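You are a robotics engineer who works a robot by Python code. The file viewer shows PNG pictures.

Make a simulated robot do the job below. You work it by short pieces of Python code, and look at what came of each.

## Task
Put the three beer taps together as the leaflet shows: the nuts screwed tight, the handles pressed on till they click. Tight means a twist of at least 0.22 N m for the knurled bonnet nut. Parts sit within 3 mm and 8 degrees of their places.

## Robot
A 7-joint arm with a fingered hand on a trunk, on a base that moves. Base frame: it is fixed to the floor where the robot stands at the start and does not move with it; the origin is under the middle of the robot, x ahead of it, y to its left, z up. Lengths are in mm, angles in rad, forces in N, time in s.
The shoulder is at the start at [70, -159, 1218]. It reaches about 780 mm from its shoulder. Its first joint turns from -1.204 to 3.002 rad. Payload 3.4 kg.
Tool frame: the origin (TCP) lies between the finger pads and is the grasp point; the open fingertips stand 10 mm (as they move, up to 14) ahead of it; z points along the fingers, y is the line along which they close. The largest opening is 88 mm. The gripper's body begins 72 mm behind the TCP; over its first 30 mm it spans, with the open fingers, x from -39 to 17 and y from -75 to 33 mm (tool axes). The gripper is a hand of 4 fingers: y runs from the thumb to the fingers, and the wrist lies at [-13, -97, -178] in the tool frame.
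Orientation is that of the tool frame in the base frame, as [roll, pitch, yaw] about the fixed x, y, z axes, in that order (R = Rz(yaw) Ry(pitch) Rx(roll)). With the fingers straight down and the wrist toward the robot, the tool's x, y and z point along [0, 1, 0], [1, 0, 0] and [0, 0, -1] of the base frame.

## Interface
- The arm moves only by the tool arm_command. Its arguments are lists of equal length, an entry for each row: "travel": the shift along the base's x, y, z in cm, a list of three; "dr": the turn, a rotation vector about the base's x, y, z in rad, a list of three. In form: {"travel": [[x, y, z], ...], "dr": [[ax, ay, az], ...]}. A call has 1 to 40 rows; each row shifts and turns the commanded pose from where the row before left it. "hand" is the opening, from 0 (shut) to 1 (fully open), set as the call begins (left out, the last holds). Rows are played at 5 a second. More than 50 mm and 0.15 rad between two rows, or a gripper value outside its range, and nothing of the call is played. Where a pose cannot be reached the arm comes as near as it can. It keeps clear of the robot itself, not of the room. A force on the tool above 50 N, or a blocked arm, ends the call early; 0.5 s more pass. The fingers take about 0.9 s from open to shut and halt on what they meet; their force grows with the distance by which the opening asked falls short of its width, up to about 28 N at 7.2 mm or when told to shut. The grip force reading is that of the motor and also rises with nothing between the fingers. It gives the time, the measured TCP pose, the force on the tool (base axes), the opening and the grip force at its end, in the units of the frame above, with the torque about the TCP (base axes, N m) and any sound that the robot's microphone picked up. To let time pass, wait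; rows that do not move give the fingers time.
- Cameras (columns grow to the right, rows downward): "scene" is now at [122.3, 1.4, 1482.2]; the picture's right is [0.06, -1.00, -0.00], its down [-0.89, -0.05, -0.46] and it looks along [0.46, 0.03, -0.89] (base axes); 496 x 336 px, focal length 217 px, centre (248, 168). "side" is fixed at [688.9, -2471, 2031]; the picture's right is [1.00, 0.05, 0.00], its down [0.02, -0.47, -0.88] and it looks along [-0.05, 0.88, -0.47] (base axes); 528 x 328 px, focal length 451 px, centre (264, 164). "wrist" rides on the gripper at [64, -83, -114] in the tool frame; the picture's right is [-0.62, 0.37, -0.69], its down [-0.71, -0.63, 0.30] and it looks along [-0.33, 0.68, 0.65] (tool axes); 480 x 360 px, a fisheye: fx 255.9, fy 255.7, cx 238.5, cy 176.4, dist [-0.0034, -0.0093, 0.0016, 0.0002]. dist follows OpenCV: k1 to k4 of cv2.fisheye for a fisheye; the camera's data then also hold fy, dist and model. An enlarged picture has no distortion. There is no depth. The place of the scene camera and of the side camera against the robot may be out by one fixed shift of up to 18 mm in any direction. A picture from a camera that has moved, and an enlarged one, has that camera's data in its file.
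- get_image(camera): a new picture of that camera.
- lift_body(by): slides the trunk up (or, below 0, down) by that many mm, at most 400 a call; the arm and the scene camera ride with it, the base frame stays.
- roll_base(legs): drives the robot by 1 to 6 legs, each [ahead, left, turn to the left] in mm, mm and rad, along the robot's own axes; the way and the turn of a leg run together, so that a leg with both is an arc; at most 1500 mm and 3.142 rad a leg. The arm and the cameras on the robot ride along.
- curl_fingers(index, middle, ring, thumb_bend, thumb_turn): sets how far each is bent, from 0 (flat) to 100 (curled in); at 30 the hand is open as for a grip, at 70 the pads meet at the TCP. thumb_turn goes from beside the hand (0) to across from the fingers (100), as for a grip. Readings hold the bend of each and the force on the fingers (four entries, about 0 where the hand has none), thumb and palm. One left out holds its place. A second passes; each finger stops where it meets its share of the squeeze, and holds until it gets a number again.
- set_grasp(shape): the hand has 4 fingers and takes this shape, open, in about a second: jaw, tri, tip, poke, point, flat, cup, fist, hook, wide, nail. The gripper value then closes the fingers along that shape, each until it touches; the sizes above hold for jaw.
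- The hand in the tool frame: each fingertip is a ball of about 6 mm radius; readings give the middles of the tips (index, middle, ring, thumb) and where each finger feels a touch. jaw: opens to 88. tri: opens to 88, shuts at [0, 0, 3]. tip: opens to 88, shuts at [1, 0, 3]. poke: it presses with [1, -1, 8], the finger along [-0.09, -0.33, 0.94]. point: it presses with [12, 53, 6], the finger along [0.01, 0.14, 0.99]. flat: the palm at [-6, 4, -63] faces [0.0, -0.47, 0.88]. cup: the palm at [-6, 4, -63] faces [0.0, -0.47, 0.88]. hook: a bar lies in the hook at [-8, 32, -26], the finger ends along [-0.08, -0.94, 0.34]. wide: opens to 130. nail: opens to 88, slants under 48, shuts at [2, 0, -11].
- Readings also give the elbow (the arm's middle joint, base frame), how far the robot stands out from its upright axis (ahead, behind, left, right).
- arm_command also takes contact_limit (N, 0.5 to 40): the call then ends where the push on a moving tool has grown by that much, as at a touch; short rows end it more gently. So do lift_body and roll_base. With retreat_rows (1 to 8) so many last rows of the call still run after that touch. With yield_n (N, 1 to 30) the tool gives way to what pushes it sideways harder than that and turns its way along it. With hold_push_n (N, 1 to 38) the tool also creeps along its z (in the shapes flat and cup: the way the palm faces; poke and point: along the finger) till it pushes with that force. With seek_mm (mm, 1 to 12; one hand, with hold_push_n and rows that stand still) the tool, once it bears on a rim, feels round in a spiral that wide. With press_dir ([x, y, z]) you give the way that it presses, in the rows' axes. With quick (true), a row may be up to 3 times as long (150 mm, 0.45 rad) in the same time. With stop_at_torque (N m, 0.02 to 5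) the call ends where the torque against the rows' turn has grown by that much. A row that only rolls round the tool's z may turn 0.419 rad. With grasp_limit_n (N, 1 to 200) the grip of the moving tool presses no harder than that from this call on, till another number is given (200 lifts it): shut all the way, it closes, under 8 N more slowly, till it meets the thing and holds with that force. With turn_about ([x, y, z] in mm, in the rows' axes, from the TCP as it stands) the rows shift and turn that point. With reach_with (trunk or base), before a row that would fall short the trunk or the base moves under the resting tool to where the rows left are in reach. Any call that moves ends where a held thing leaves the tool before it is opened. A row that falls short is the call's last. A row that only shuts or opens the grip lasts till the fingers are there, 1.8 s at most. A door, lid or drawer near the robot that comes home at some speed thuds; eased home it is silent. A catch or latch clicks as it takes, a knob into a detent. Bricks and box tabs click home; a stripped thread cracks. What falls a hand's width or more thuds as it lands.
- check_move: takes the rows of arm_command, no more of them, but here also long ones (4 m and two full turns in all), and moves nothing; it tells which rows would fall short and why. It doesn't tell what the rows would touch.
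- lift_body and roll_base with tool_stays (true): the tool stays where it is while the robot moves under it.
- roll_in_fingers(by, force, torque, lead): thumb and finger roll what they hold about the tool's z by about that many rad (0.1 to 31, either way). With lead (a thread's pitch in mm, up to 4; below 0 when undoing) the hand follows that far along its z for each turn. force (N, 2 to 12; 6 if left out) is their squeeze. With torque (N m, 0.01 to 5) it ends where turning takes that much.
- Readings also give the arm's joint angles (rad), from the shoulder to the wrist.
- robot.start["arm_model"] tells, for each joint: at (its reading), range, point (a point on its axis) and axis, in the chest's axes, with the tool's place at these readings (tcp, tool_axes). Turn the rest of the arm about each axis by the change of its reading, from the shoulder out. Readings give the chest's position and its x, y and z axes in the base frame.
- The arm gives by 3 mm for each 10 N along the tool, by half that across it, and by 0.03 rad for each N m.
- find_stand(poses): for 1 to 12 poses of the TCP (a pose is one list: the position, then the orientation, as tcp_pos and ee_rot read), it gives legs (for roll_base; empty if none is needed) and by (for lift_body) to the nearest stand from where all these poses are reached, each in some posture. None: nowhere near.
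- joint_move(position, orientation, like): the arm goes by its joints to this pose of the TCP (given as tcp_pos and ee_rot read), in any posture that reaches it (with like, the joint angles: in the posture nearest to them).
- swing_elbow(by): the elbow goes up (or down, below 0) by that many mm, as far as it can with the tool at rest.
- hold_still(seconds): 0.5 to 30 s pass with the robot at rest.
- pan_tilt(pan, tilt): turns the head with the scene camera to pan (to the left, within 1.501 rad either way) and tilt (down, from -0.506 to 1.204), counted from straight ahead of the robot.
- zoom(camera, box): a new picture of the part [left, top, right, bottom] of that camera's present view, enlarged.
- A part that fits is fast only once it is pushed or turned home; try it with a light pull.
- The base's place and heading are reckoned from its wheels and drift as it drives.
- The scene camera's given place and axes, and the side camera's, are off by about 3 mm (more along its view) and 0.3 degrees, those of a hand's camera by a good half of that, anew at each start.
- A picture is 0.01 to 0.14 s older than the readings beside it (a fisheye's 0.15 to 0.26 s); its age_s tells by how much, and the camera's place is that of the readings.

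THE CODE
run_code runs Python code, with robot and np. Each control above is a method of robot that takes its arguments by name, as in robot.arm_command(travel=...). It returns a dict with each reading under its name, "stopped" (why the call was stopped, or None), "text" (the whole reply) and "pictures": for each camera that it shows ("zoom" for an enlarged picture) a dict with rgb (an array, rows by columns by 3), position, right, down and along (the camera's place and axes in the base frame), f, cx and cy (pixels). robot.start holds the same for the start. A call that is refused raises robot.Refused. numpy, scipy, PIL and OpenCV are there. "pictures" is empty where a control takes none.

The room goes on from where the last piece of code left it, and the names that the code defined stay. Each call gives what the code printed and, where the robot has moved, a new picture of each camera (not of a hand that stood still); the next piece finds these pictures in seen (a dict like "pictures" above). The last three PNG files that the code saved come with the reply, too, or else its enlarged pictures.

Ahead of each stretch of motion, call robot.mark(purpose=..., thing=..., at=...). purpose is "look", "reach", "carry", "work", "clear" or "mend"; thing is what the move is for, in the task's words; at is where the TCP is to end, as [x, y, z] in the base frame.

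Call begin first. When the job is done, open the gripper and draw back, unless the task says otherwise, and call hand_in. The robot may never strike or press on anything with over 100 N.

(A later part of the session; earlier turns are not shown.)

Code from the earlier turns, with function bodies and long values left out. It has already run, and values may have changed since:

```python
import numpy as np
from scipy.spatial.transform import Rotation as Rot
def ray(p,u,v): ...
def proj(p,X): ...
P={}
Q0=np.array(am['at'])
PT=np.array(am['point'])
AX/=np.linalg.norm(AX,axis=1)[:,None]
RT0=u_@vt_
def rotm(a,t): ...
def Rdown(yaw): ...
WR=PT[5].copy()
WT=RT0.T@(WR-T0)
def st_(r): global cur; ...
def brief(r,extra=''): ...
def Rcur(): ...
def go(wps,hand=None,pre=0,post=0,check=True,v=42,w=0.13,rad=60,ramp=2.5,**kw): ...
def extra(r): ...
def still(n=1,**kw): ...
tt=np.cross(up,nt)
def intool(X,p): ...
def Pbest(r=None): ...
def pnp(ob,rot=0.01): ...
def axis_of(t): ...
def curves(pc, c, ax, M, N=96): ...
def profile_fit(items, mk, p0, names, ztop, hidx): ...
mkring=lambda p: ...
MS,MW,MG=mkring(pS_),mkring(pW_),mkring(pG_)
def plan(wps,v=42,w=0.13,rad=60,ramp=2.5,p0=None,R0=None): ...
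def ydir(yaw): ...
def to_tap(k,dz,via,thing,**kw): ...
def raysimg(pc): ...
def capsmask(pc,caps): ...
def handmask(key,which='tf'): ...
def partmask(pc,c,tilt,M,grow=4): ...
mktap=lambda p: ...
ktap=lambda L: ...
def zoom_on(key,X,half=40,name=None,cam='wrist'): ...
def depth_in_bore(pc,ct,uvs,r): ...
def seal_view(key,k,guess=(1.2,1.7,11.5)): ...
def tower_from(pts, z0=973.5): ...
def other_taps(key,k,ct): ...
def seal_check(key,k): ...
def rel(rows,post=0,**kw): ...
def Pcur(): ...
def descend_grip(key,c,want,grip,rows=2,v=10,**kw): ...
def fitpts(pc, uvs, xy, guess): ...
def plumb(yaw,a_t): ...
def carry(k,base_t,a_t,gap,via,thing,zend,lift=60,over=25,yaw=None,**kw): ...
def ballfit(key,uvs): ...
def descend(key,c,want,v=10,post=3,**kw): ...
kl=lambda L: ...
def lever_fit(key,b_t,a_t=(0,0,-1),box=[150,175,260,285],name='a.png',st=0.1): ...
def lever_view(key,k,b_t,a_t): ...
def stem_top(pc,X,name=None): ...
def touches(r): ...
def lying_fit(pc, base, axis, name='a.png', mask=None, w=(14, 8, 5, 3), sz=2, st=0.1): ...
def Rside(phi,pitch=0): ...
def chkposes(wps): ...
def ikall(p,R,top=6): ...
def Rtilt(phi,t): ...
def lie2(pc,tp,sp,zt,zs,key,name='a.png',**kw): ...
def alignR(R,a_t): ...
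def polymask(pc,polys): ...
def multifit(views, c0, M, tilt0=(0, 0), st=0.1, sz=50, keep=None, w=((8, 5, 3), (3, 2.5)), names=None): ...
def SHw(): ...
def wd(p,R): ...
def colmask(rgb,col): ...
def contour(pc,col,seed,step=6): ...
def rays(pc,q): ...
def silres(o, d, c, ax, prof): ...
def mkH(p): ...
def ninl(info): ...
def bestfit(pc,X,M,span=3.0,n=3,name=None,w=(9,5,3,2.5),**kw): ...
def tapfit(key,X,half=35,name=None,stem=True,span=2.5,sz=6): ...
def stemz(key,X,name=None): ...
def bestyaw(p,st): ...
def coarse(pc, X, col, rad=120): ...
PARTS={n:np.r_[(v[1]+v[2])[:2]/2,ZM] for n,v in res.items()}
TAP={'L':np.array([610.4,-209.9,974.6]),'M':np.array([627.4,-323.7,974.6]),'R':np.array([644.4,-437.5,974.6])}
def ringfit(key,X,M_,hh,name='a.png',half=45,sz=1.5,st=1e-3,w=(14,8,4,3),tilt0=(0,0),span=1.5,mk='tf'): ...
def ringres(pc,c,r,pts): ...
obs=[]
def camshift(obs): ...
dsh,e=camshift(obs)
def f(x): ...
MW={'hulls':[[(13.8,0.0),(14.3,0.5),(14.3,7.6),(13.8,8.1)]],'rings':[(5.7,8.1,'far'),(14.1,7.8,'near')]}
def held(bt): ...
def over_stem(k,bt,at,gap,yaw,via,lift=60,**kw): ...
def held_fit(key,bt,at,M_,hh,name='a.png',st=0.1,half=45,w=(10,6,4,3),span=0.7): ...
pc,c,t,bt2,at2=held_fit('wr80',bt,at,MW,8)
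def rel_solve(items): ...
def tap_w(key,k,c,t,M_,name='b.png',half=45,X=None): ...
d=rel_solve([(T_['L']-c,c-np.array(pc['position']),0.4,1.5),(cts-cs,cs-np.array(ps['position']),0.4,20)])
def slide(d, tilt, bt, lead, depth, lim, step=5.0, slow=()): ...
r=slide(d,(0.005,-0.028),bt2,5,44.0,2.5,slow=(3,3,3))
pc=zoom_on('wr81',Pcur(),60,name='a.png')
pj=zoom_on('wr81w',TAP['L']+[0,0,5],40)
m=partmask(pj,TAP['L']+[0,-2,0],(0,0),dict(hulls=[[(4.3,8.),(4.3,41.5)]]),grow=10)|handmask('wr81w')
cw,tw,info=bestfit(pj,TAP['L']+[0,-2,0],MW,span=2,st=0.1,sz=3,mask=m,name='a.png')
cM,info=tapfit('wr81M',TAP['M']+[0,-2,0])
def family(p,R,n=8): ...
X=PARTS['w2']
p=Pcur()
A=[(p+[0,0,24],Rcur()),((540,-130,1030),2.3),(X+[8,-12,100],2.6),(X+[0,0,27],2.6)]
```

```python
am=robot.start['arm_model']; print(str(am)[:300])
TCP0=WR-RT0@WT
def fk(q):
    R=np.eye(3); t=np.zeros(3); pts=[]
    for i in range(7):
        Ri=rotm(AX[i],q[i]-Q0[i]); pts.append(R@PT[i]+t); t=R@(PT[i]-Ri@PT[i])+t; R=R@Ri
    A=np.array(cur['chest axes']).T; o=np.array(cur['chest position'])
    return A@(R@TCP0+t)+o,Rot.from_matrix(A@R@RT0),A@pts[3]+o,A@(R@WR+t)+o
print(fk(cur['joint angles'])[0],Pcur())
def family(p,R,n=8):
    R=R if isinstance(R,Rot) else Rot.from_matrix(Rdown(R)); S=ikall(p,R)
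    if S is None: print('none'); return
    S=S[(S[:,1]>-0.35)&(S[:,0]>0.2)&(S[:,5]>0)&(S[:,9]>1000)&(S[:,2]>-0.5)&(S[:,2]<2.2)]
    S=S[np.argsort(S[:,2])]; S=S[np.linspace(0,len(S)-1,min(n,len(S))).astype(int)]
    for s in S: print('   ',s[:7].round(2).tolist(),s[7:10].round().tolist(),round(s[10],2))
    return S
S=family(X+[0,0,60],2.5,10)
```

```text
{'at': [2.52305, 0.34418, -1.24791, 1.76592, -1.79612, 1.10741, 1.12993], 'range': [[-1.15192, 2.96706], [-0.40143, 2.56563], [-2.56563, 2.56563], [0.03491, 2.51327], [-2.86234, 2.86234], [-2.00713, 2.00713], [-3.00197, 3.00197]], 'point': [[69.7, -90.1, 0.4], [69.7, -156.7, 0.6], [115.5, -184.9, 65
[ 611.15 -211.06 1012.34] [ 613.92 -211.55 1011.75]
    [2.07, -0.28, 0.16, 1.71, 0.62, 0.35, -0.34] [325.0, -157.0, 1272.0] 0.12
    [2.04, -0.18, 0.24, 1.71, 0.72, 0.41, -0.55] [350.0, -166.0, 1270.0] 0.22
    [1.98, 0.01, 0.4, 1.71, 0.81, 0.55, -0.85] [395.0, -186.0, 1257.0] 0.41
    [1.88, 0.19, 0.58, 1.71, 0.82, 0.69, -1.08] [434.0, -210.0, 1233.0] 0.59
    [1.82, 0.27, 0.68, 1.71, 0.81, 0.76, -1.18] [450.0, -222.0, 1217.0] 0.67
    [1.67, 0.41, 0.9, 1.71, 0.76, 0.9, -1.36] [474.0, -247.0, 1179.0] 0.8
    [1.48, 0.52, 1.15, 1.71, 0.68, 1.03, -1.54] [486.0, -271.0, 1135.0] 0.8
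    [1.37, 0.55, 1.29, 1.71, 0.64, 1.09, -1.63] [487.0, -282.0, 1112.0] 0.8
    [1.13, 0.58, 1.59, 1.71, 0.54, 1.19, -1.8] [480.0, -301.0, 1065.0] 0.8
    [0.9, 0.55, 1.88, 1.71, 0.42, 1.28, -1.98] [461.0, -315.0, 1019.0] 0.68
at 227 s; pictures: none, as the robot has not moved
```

```python
def nearq(p,R,like):
    R=R if isinstance(R,Rot) else Rot.from_matrix(Rdown(R)); S=ikall(p,R); return S[np.linalg.norm(S[:,:7]-like,axis=1).argmin(),:7]
def trace(q0,q1,n=11):
    for s in np.linspace(0,1,n):
        p,R,e,w=fk(q0+(q1-q0)*s); print(round(s,2),p.round().tolist(),'z',R.apply([0,0,1]).round(2).tolist(),'cam',(p+R.apply([64,-83,-114])).round().tolist(),'wrist',w.round().tolist(),'elbow',e.round().tolist())
q0=np.array([2.925,0.321,-0.435,2.114,2.674,0.093,-2.827]); q0=nearq(Pcur()+[-20,15,45],Rcur(),q0); print(q0.round(2))
for like in ([1.67,0.41,0.9,1.71,0.76,0.9,-1.36],):
    q1=nearq(X+[0,0,80],2.5,np.array(like)); print(q1.round(2)); trace(q0,q1)
```

```text
[ 2.63 -0.28 -0.74  2.12  1.47 -0.62 -1.23]
[ 1.74  0.42  0.89  1.75  0.81  0.9  -1.37]
0.0 [594.0, -197.0, 1057.0] z [-0.08, 0.05, -1.0] cam [500.0, -189.0, 1180.0] wrist [532.0, -265.0, 1238.0] elbow [286.0, -247.0, 1398.0]
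0.1 [576.0, -181.0, 994.0] z [-0.14, -0.1, -0.99] cam [488.0, -165.0, 1121.0] wrist [530.0, -229.0, 1186.0] elbow [313.0, -237.0, 1384.0]
0.2 [551.0, -165.0, 940.0] z [-0.16, -0.21, -0.96] cam [466.0, -146.0, 1068.0] wrist [517.0, -198.0, 1137.0] elbow [338.0, -230.0, 1367.0]
0.3 [522.0, -147.0, 894.0] z [-0.16, -0.29, -0.94] cam [439.0, -128.0, 1023.0] wrist [497.0, -170.0, 1094.0] elbow [361.0, -224.0, 1349.0]
0.4 [491.0, -125.0, 857.0] z [-0.14, -0.33, -0.93] cam [407.0, -112.0, 987.0] wrist [470.0, -146.0, 1058.0] elbow [383.0, -221.0, 1328.0]
0.5 [459.0, -99.0, 831.0] z [-0.12, -0.33, -0.94] cam [375.0, -94.0, 962.0] wrist [441.0, -124.0, 1032.0] elbow [402.0, -219.0, 1307.0]
0.6 [430.0, -69.0, 816.0] z [-0.1, -0.29, -0.95] cam [346.0, -75.0, 946.0] wrist [413.0, -104.0, 1015.0] elbow [420.0, -220.0, 1284.0]
0.7 [407.0, -38.0, 811.0] z [-0.08, -0.23, -0.97] cam [322.0, -54.0, 939.0] wrist [389.0, -85.0, 1007.0] elbow [436.0, -224.0, 1262.0]
0.8 [394.0, -6.0, 816.0] z [-0.06, -0.16, -0.99] cam [306.0, -30.0, 941.0] wrist [371.0, -68.0, 1008.0] elbow [450.0, -230.0, 1239.0]
0.9 [394.0, 23.0, 829.0] z [-0.03, -0.08, -1.0] cam [300.0, -6.0, 949.0] wrist [361.0, -53.0, 1014.0] elbow [463.0, -239.0, 1217.0]
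1.0 [409.0, 46.0, 848.0] z [-0.0, -0.0, -1.0] cam [308.0, 17.0, 962.0] wrist [361.0, -40.0, 1025.0] elbow [474.0, -250.0, 1196.0]
at 227 s; pictures: none, as the robot has not moved
```

```python
p=Pcur(); robot.mark(purpose='reach',thing='white washer',at=(X+[0,0,10]).round().tolist())
r=go([(p+[0,0,26],Rcur()),((550,-150,1045),2.2)],hand=0.47,pre=1,rad=20)
q0=np.array(r['joint angles']); print(q0,r['elbow'])
q1=nearq(X+[0,0,110],2.5,np.array([1.67,0.41,0.9,1.71,0.76,0.9,-1.36])); print(q1.round(2)); trace(q0,q1)
```

```text
rows 7 t=230.2 tcp [ 549.4 -150.5 1044.5] rot [-3.137, 0.0, 2.2] F [-1.  -1.2  0.2] T [-0.02 -0.02 -0.03] open 41.3 ff 0.1 stopped: None
   >> joints allow a turn about the tool's z of: [0.524, -0.175]
[ 2.9   0.07 -0.24  2.21  2.39  0.05 -2.36] [318.1, -345.3, 1434.4]
[ 1.75  0.49  0.98  1.8   0.86  0.97 -1.47]
0.0 [548.0, -149.0, 1046.0] z [-0.0, -0.0, -1.0] cam [444.0, -146.0, 1160.0] wrist [478.0, -216.0, 1224.0] elbow [318.0, -346.0, 1433.0]
0.1 [519.0, -133.0, 1006.0] z [-0.06, -0.13, -0.99] cam [422.0, -127.0, 1127.0] wrist [468.0, -184.0, 1196.0] elbow [342.0, -326.0, 1420.0]
0.2 [492.0, -119.0, 973.0] z [-0.09, -0.23, -0.97] cam [400.0, -111.0, 1097.0] wrist [454.0, -156.0, 1168.0] elbow [365.0, -309.0, 1403.0]
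0.3 [467.0, -106.0, 944.0] z [-0.09, -0.3, -0.95] cam [378.0, -97.0, 1071.0] wrist [438.0, -132.0, 1143.0] elbow [387.0, -294.0, 1383.0]
0.4 [445.0, -90.0, 921.0] z [-0.08, -0.34, -0.94] cam [357.0, -84.0, 1048.0] wrist [420.0, -112.0, 1121.0] elbow [406.0, -281.0, 1361.0]
0.5 [426.0, -72.0, 903.0] z [-0.06, -0.35, -0.93] cam [338.0, -71.0, 1030.0] wrist [403.0, -94.0, 1103.0] elbow [424.0, -271.0, 1336.0]
0.6 [411.0, -51.0, 889.0] z [-0.04, -0.33, -0.94] cam [321.0, -56.0, 1015.0] wrist [387.0, -80.0, 1088.0] elbow [440.0, -264.0, 1310.0]
0.7 [400.0, -27.0, 880.0] z [-0.03, -0.27, -0.96] cam [309.0, -39.0, 1004.0] wrist [373.0, -67.0, 1077.0] elbow [453.0, -260.0, 1283.0]
0.8 [395.0, -2.0, 875.0] z [-0.02, -0.2, -0.98] cam [302.0, -21.0, 997.0] wrist [364.0, -56.0, 1068.0] elbow [465.0, -258.0, 1256.0]
0.9 [397.0, 23.0, 875.0] z [-0.01, -0.1, -0.99] cam [301.0, -2.0, 993.0] wrist [360.0, -47.0, 1061.0] elbow [475.0, -260.0, 1228.0]
1.0 [409.0, 45.0, 878.0] z [-0.0, -0.0, -1.0] cam [308.0, 17.0, 992.0] wrist [361.0, -40.0, 1055.0] elbow [483.0, -264.0, 1200.0]
at 230 s; pictures: scene, wrist, side
```

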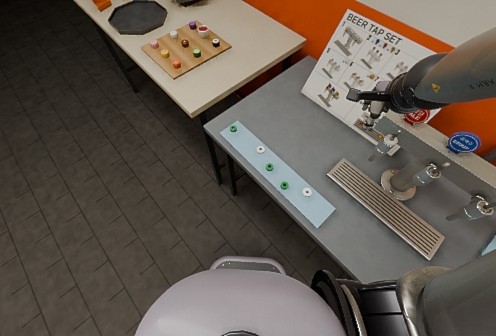

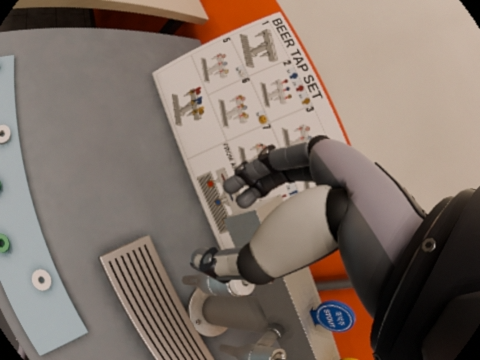

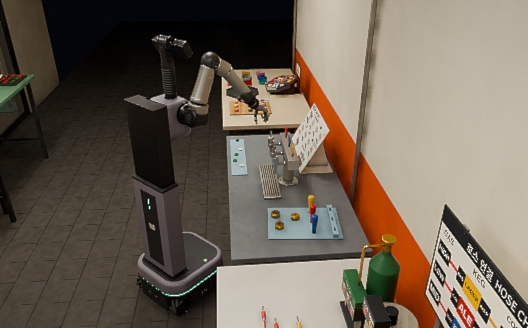

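```python
q1=nearq(X+[0,0,100],2.5,np.array([1.55,0.58,1.2,1.8,0.78,1.08,-1.6])); print(q1.round(2))
Rw=Rot.from_matrix(Rdown(2.5))
r=st_(robot.joint_move(position=(X+[0,0,100]).tolist(),orientation=Rw.as_euler('xyz').tolist(),like=q1.tolist())); brief(r); extra(r); print(r['joint angles'],r['elbow'])
r=go([(X+[0,0,27],2.5)],post=3,v=30,ramp=1.5)
def locate(key,n,others):
    X=PARTS[n]; M_=MW if n[0]=='w' else MG
    pc,c,t=ringfit(key,X+[0,-1,0.5],M_,8,sz=3,span=2.2)
    obs=[(ray(pc,*proj(pc,c+[0,0,5])),X+[0,0,5])]
    for o in others:
        pj,cj,_=ringfit(key+o,PARTS[o]+(c-X),MW if o[0]=='w' else MG,12,name=None,sz=0.3,half=35); obs.append((ray(pj,*proj(pj,cj+[0,0,5])),PARTS[o]+[0,0,5]))
    if not others: return c
    dsh,e=camshift(obs); print(dsh,e,'tool',intool(X+dsh,P[key])); return X+dsh
c=locate('wr82','w2',('g1','g2'))
for yt in (1.9,1.5):
    print(yt,chkposes([(X+[0,0,10],2.5),(X+[0,0,70],2.5),((520,-200,1045),(2.5+yt)/2),(TAP['M']+[0,0,82],yt),(TAP['M']+[0,0,20],yt)])[:200])
```

```text
[ 1.5   0.57  1.26  1.78  0.74  1.12 -1.63]
 t=233.1 tcp [407.5  45.  867.4] rot [-3.137, 0.0, 2.501] F [-0.3  0.7  0.8] T [-0.04  0.03 -0.01] open 41.3 ff 0.1 stopped: None
[1.543, 0.552, 1.206, 1.778, 0.768, 1.087, -1.595] [489.5, -277.0, 1155.6]
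rows 8 t=234.7 tcp [410.1  46.1 795.1] rot [3.138, -0.003, 2.5] F [ 0.3 -0.5  0.6] T [0.02 0.   0.03] open 41.3 ff 0.0 stopped: None
   >> mean force: [0.06, 0.02, -0.16]
   >> joints allow a turn about the tool's z of: [1.92, -0.873]
wr82 [407.07  44.15 768.39] tilt [-0.0, -0.0] inl 117/199 rms 0.26 scale 1.0000 tool [ 0.2  -2.96 26.34]
wr82g1 [373.84 171.98 769.2 ] tilt [0.0, -0.0] inl 173/225 rms 0.33 scale 1.0000 tool [103.23  79.67  25.89]
wr82g2 [390.97 -30.12 768.94] tilt [0.0, -0.0] inl 161/256 rms 0.37 scale 1.0000 tool [-31.28 -72.13  25.5 ]
[-0.79 -1.18 -0.12] 0.09527910002327644 tool [-0.26 -2.48 27.36]
1.9 every row is in reach
1.5 every row is in reach
at 235 s; pictures: scene, wrist, side, a.png
```

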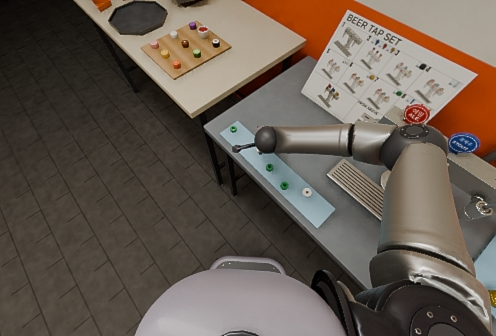

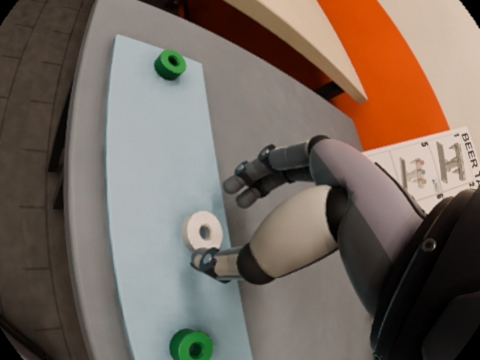

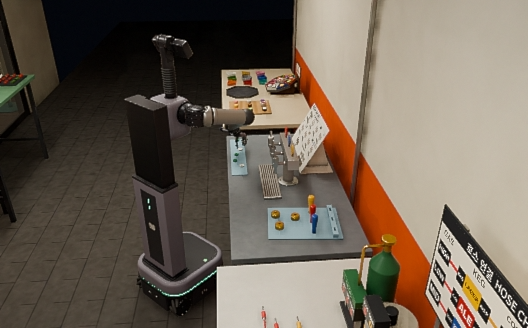

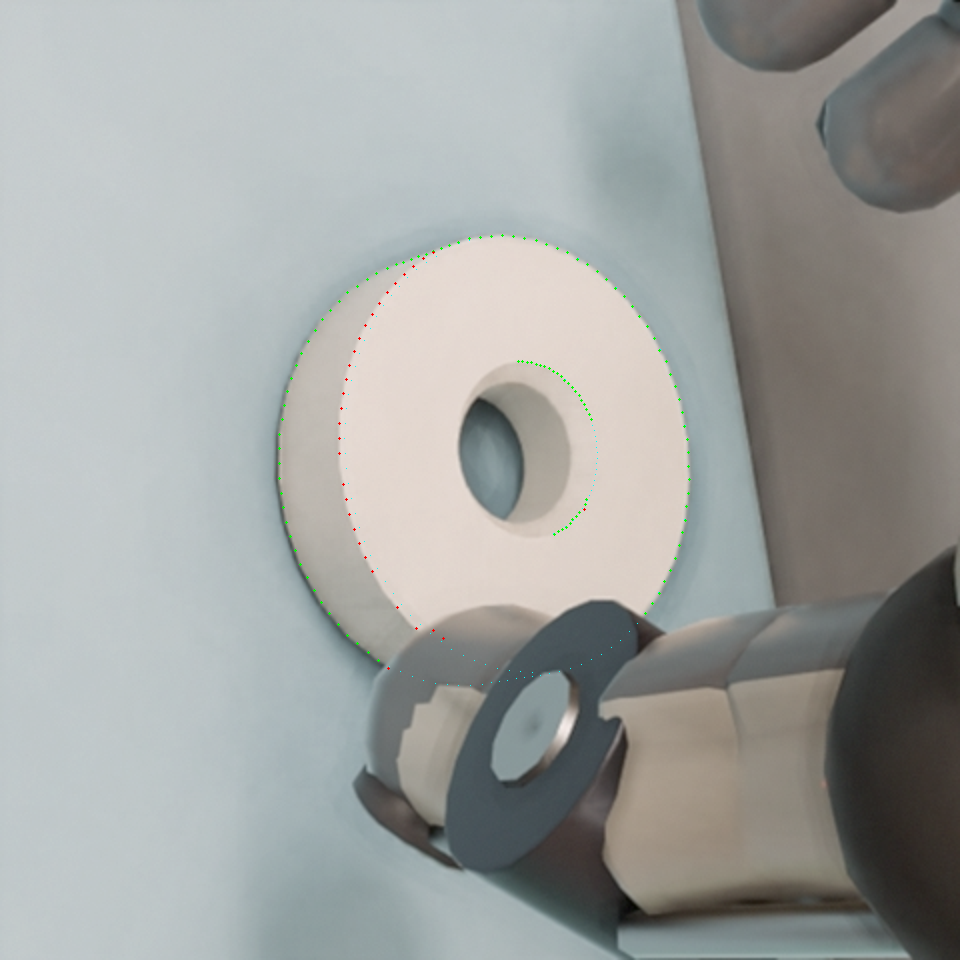

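```python
r=descend('wr82',c,(0.7,0.6,8.6),post=3); extra(r); print(r['finger forces'])
def tipz(r): return np.round(r['fingertips'],1).tolist()
print(tipz(r))
pc,c,t=ringfit('wr83',held([0.7,0.6,9.5]),MW,8,st=1e-3,sz=3,mk='t')
```

```text
[ -1.03  -2.97 -18.77] t=236.2 tcp [408.   43.7 776.9] rot [3.137, -0.001, 2.503] F [0.3 0.3 4.4] T [-0.02 -0.01  0.  ] open 41.4 ff 0.1 stopped: None
   >> mean force: [0.2, 0.33, 2.87]
   >> touch: [-, [-10.5, 26.0, 10.6], -, [2.6, -30.8, 9.7]]
   >> joints allow a turn about the tool's z of: [1.92, -2.269]
[0.0, 1.5, 0.1, 0.0, 2.3, 0.0]
[[7.3, 26.5, 4.3], [-7.2, 26.7, 3.4], [-21.1, -5.8, -45.9], [0.2, -29.2, 2.7]]
wr83 [406.45  44.64 769.48] tilt [-0.0, 0.0] inl 132/212 rms 0.28 scale 1.0000 tool [1.01 0.02 9.86]
at 236 s; pictures: scene, wrist, side, a.png
```

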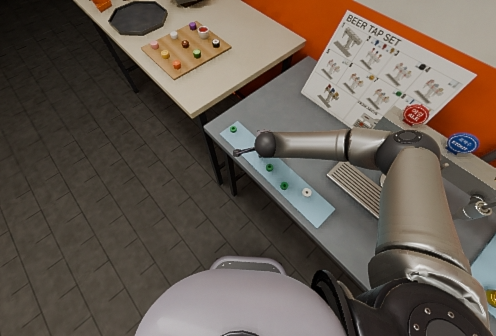

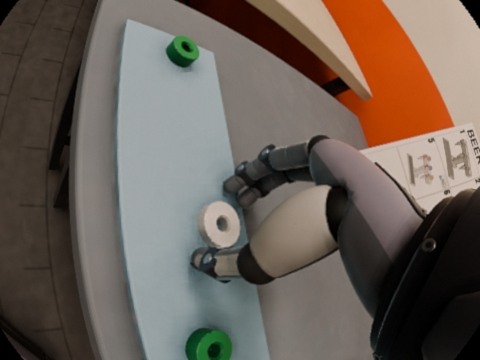

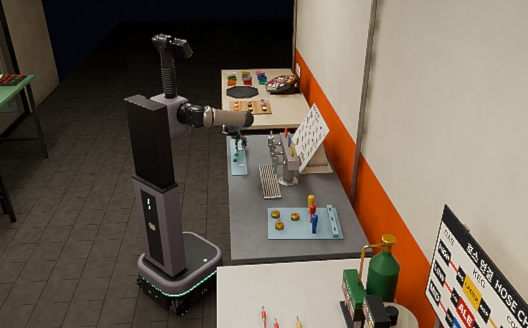

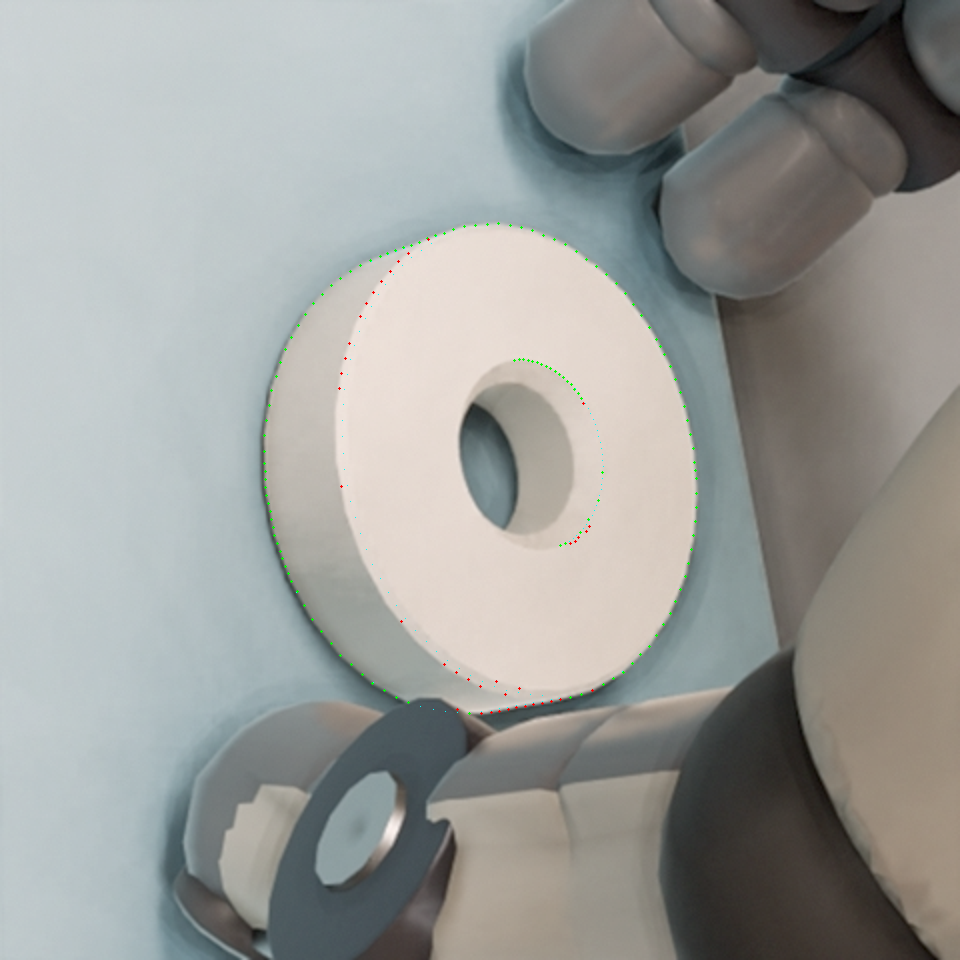

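```python
r=still(2,hand=0,grasp_limit_n=5); print(r['finger forces'],tipz(r))
if 18<r['opening']<27:
    robot.mark(purpose='carry',thing='white washer',at=(TAP['M']+[0,0,18]).round().tolist())
    r=rel([[0,0,3],[0,0,4],[0,0,4]],post=3); print(r['finger forces'],tipz(r))
pc,c,t,bt,at=held_fit('wr84',np.array([1.2,-1,10]),np.array([0,0,-1.]),MW,8,st=0.15,span=1.2); print(bt,at)
```

```text
t=237.3 tcp [405.5  42.9 778.5] rot [3.14, -0.005, 2.502] F [-0.4 -1.3  4.1] T [-0.09  0.11 -0.02] open 17.2 ff 2.2 stopped: None
   >> mean force: [-0.52, -0.81, 4.21]
   >> touch: [[5.3, 9.8, 4.3], [-5.6, 9.1, 4.0], -, [0.5, -24.6, 8.7]]
   >> joints allow a turn about the tool's z of: [1.92, -2.269]
[1.2, 1.0, 0.0, 0.1, 6.3, 0.0] [[8.4, 12.6, 3.8], [-6.5, 13.8, 4.5], [-21.1, -5.8, -45.9], [-0.9, -23.7, 3.4]]
wr84 [405.93  41.95 768.41] tilt [-0.007, -0.026] inl 104/207 rms 0.31 scale 1.0000 tool [ 0.28 -0.99 10.31]
[ 0.28 -0.99 10.31] [ 0.03 -0.01 -1.  ]
at 237 s; pictures: scene, wrist, side, a.png
```

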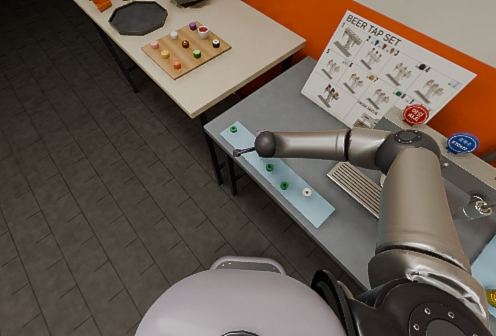

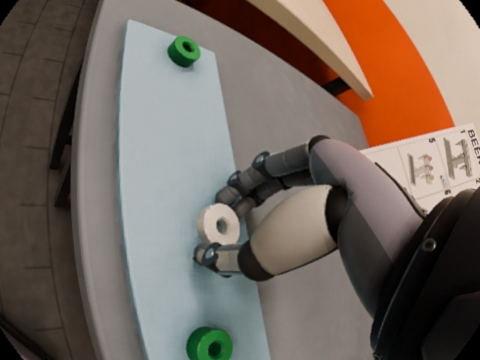

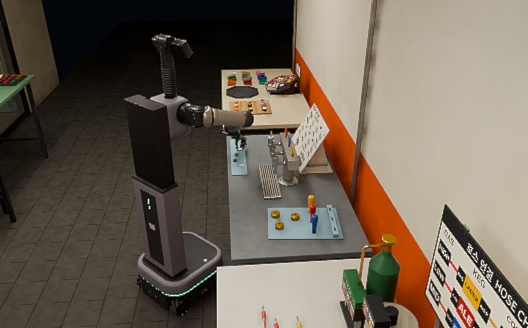

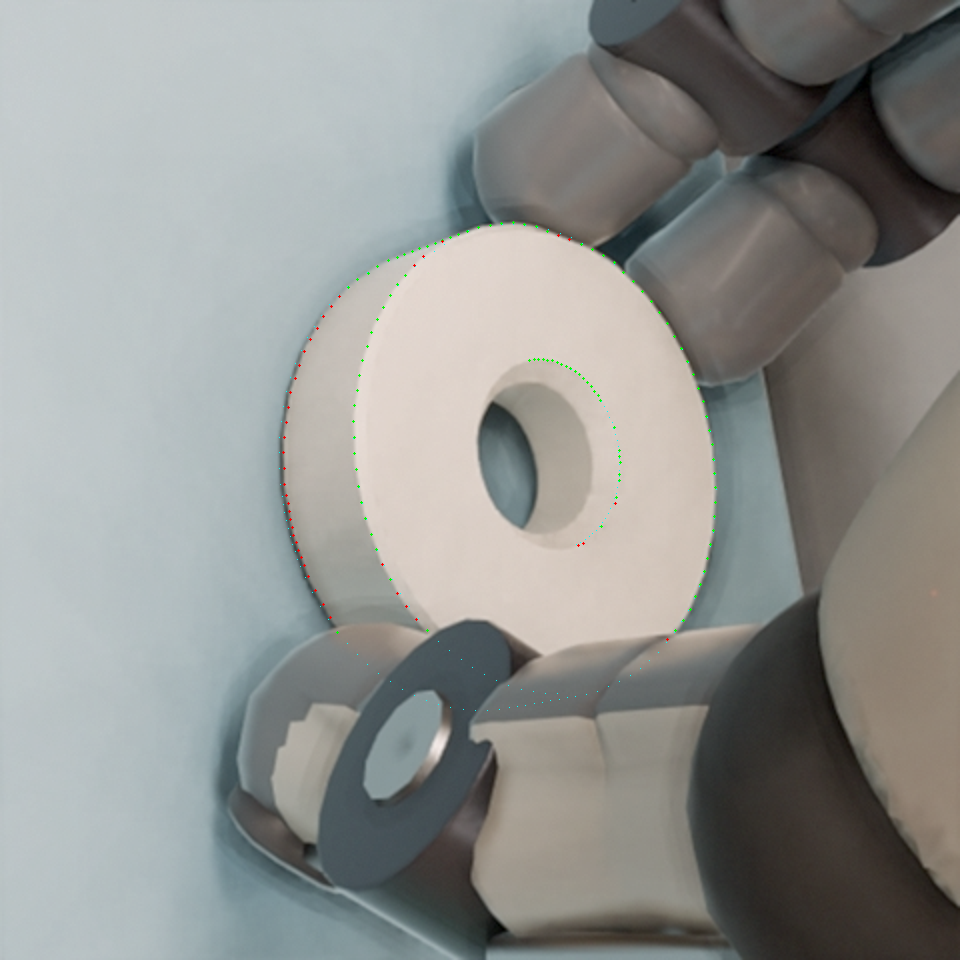

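```python
r=rel([[0,0,1.3]],post=3); print(r['finger forces'],tipz(r))
if r['finger_force']>3.5:
    robot.mark(purpose='carry',thing='white washer',at=(TAP['M']+[0,0,18]).round().tolist())
    r=rel([[0,0,3],[0,0,4],[0,0,4]],post=3); print(r['finger forces'],tipz(r))
pc,c,t,bt,at=held_fit('wr85',np.array([1.0,-1,10.3]),np.array([0,0,-1.]),MW,8,st=0.15,span=1.2); print(bt,at)
```

```text
t=238.2 tcp [407.8  42.9 778.8] rot [3.139, -0.005, 2.502] F [-0.2  0.2  2.7] T [-0.03  0.03 -0.01] open 16.6 ff 5.2 stopped: None
   >> mean force: [-0.78, -0.67, 2.88]
   >> touch: [[5.4, 9.4, 5.7], [-6.4, 9.4, 3.4], -, [-0.3, -19.6, 4.8]]
   >> joints allow a turn about the tool's z of: [1.92, -2.269]
[4.7, 3.0, 0.0, 0.0, 8.1, 0.0] [[8.4, 12.6, 3.8], [-8.9, 14.2, 3.6], [-20.8, -6.6, -51.0], [-0.1, -22.3, 2.4]]
 t=239.5 tcp [408.3  43.5 787.8] rot [3.137, -0.001, 2.503] F [ 1.2  0.4 -0.7] T [0.01 0.04 0.  ] open 16.3 ff 3.6 stopped: None
   >> mean force: [0.15, 0.03, 0.04]
   >> touch: [[4.9, 8.6, 3.9], [-7.0, 10.1, 3.3], -, [-1.3, -17.3, 3.2]]
   >> joints allow a turn about the tool's z of: [1.92, -0.873]
[2.6, 2.5, 0.1, 0.0, 4.9, 0.0] [[7.2, 11.8, 4.6], [-8.9, 14.2, 3.6], [-20.8, -4.5, -52.7], [-1.0, -22.2, 3.3]]
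wr85 [407.36  41.62 779.21] tilt [-0.034, -0.029] inl 100/211 rms 0.30 scale 1.0000 tool [-0.89 -2.55 10.23]
[-0.89 -2.55 10.23] [ 0.04  0.01 -1.  ]
at 240 s; pictures: scene, wrist, side, a.png
```

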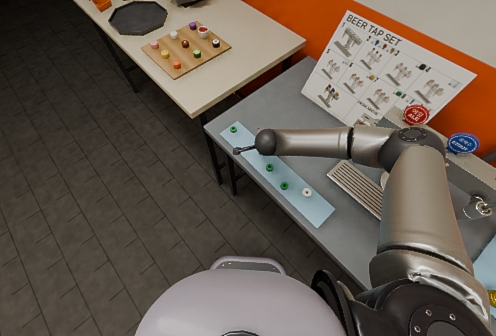

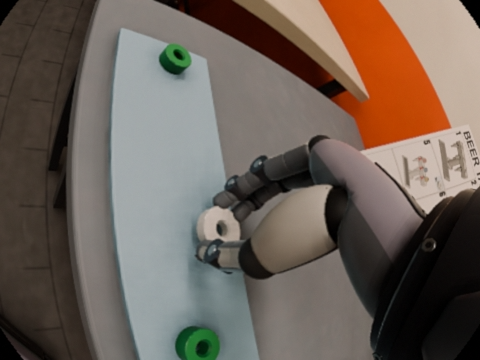

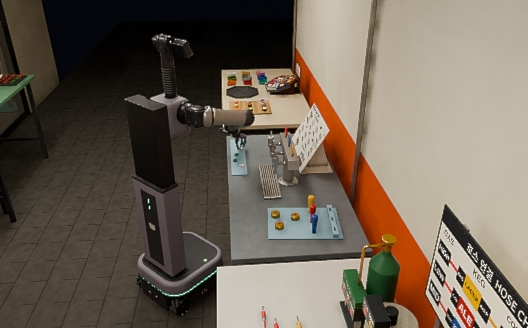

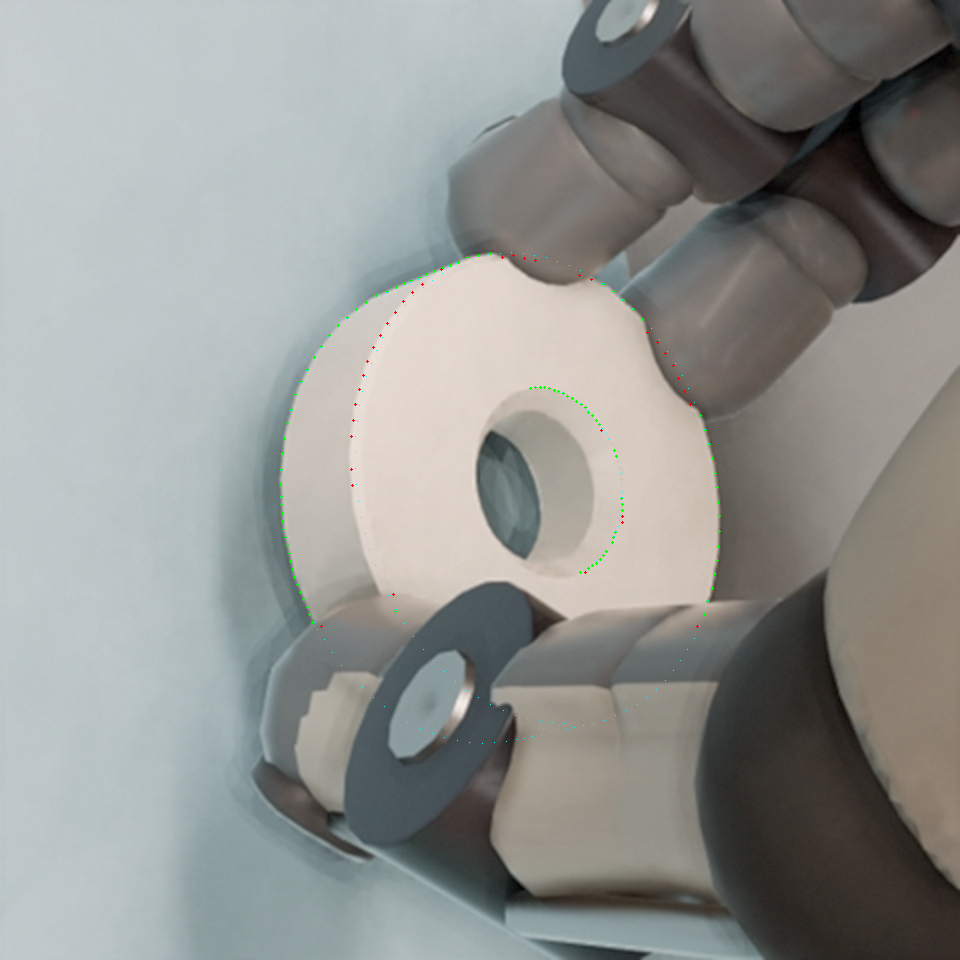

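```python
r=over_stem('M',bt,at,9,1.9,[((545,-215,1050),2.1)],rad=70)
print(r['joint angles'],r['elbow'],r['finger forces'])
pc,c,t,bt2,at2=held_fit('wr86',bt,at,MW,8)
p2,ct=tap_w('wr86s','M',c,t,MW)
cR,info=tapfit('wr86R',ct-115*tt,name='c.png'); print(cR,info,cR-ct); T_=tower_from({'M':(ct,0),'R':(cR,0)},z0=974.6); d=T_['M']-c; print(d)
```

```text
rows 20 t=243.6 tcp [ 628.5 -323.8 1034.4] rot [3.132, -0.044, 1.896] F [ 0.6 -0.4  0.3] T [ 0.01  0.02 -0.02] open 17.1 ff 3.8 stopped: None
   >> mean force: [0.21, -0.3, -0.53]
   >> touch: [[6.4, 9.1, 3.9], [-7.4, 9.5, 3.6], -, [-1.9, -17.4, 3.3]]
   >> joints allow a turn about the tool's z of: [1.047, -0.524]
[2.025, 1.972, 1.386, 2.232, 1.105, 1.4, -2.279] [413.5, -621.2, 1128.4] [2.3, 2.9, 0.1, 0.0, 5.1, 0.0]
wr86 [ 626.81 -325.26 1024.71] tilt [0.009, -0.007] inl 91/208 rms 0.41 scale 1.0000 tool [-1.37 -1.73 10.67]
tap [ 627.96 -324.91  974.27] inl 108/220 rms 0.33 scale 1.0000 tap-part [  1.16   0.35 -50.44]
[ 644.7  -438.71  975.01] inl 124/230 rms 0.26 scale 1.0000 [  16.74 -113.8     0.74]
tower [ 627.42 -324.73  975.26] [ -0.45  -0.03 149.01] res 0.3
[  0.62   0.53 -49.46]
at 244 s; pictures: scene, wrist, side, a.png, b.png, c.png
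```

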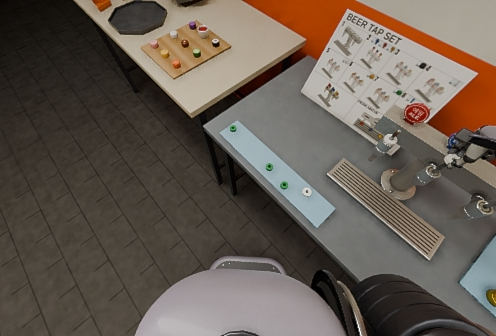

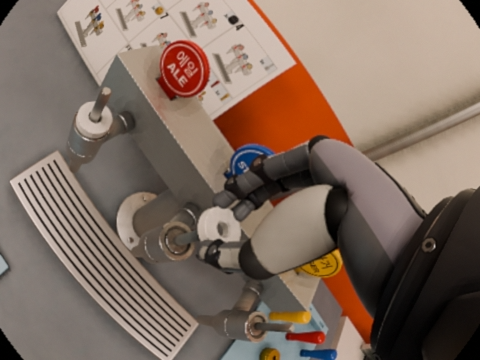

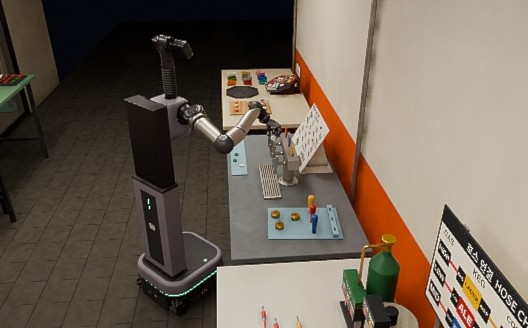

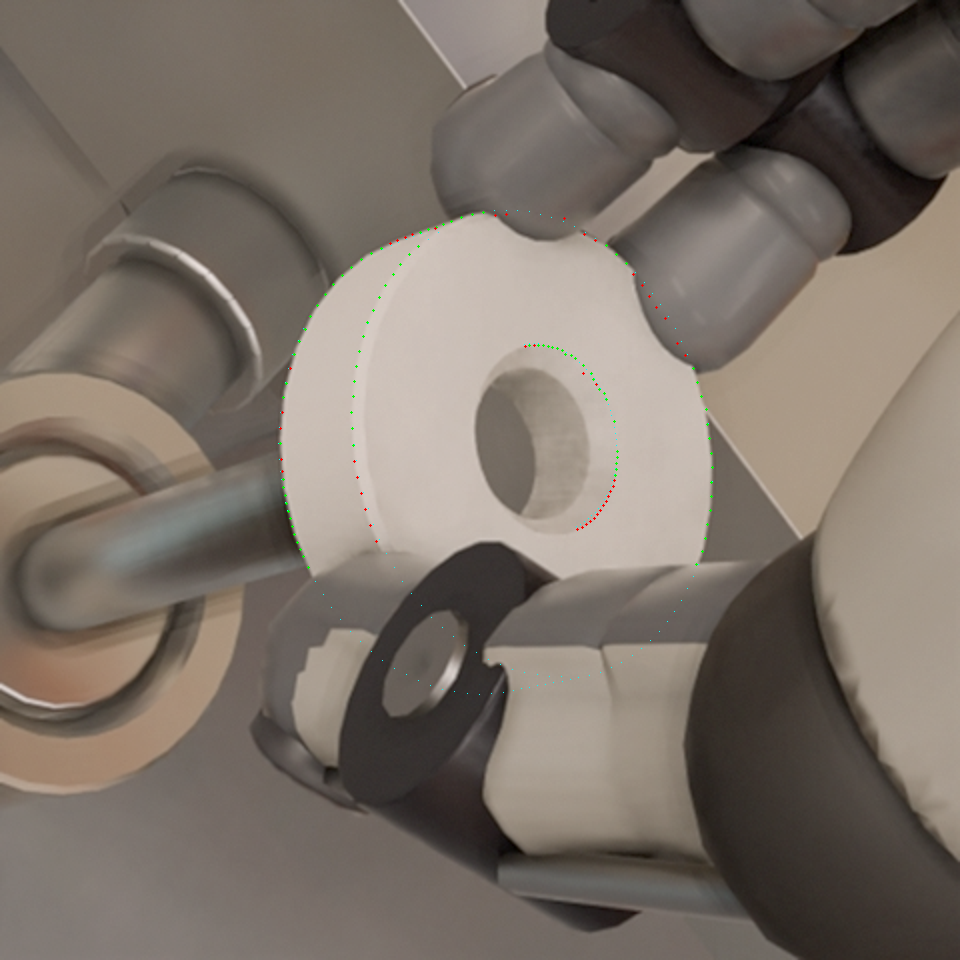

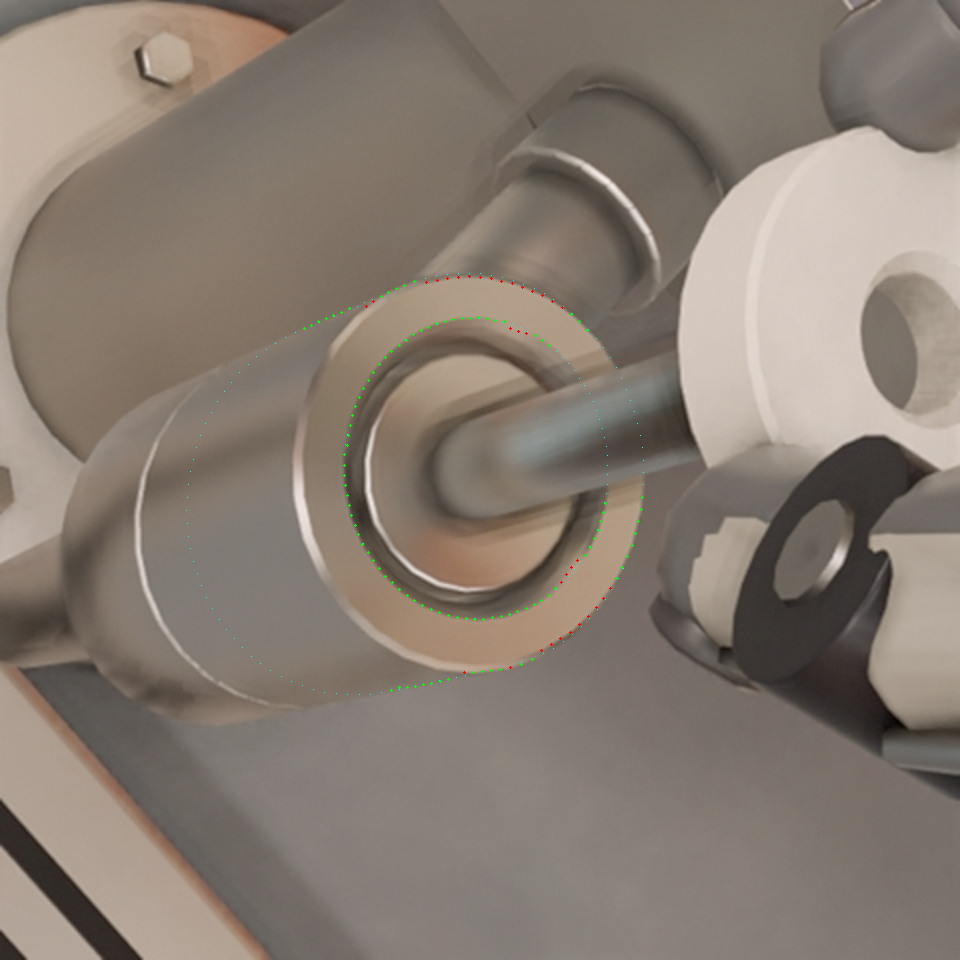

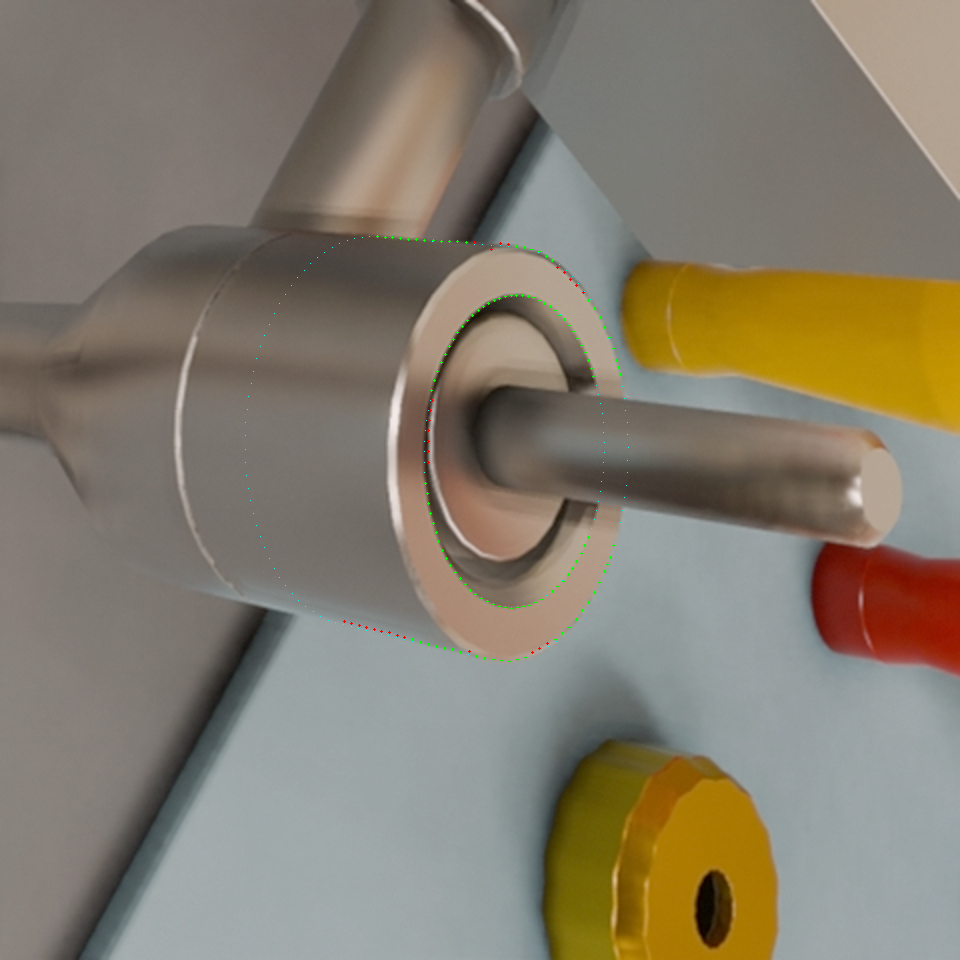

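```python
r=slide([0.7,0.5],(0.005,-0.005),bt2,5,38.0,3.0,slow=(3,3,3))
pc=zoom_on('wr87',Pcur(),60,name='a.png')
```

```text
t=246.3 tcp [ 629.8 -324.7  991.5] rot [3.132, -0.044, 1.896] F [-0.6  0.8 -0.2] T [ 0.02 -0.03  0.02] open 16.6 ff 3.6 stopped: None
   >> touch: [[5.5, 8.5, 3.9], [-6.8, 10.2, 3.8], -, [-1.7, -16.5, 3.1]]
   >> joints allow a turn about the tool's z of: [1.396, -0.524]
went down 42.9 of 43.0
at 246 s; pictures: scene, wrist, side, a.png
```

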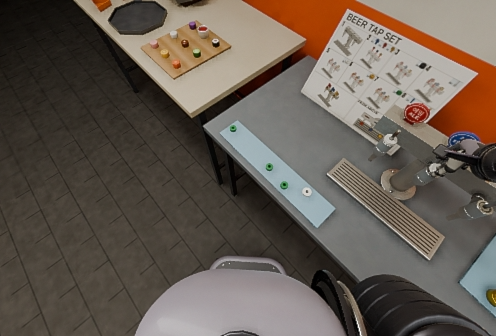

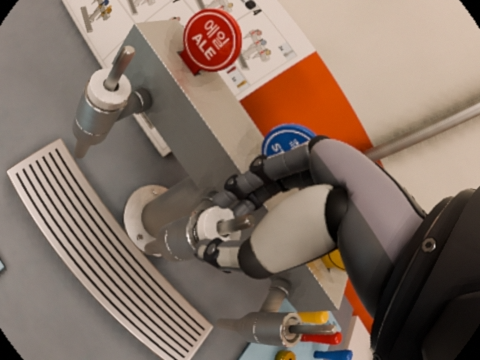

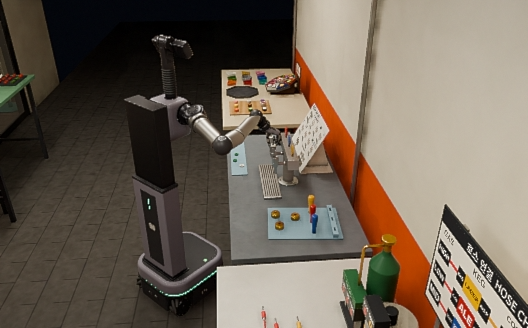

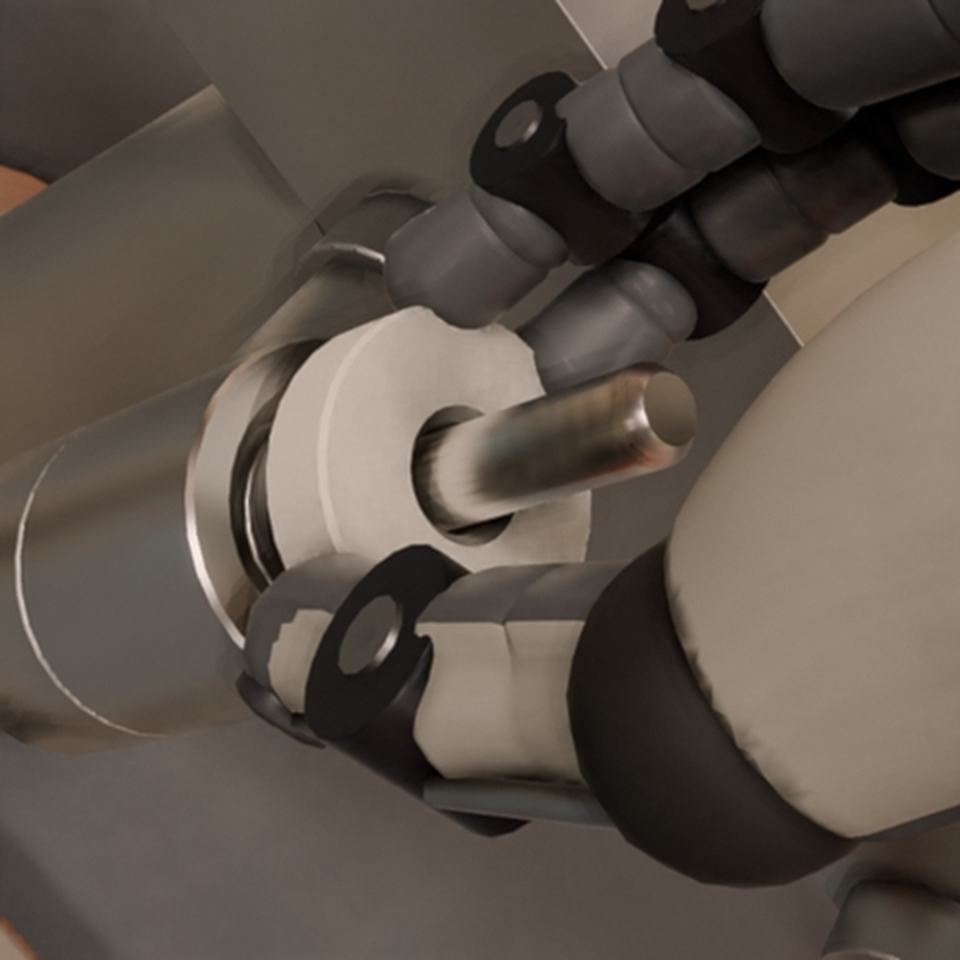

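```python
X=PARTS['w3']; p=Pcur()
for yw,yt in ((1.2,1.4),(1.0,1.2),(1.4,1.6),(1.6,1.6)):
    A=[(p+[0,0,45],Rcur()),((565,-245,1035),(1.9+yw)/2),(X+[25,0,130],yw),(X+[0,0,27],yw),(X+[0,0,10],yw)]
    B=[(X+[0,0,70],yw),((570,-260,1040),yw),(TAP['R']+[-10,20,88],yt),(TAP['R']+[0,0,60],yt),(TAP['R']+[0,0,15],yt)]
    print(yw,yt,[wd(*a)[1] for a in A+B],chkposes(A+B)[:160])
```

```text
1.2 1.4 [305, 275, 305, 342, 352, 320, 292, 304, 310, 306] every row is in reach
1.0 1.2 [305, 280, 324, 358, 368, 337, 308, 307, 311, 308] would fall short: row 8, 9, 10 (row 8: joint 1, 6 at its end (1 is at the shoulder); short by 130.0 mm and 0.157 rad; another posture of the arm reaches the las
1.4 1.6 [305, 271, 288, 327, 337, 303, 279, 306, 313, 310] every row is in reach
1.6 1.6 [305, 269, 272, 313, 324, 288, 270, 306, 313, 310] every row is in reach
at 246 s; pictures: scene, wrist, side
```

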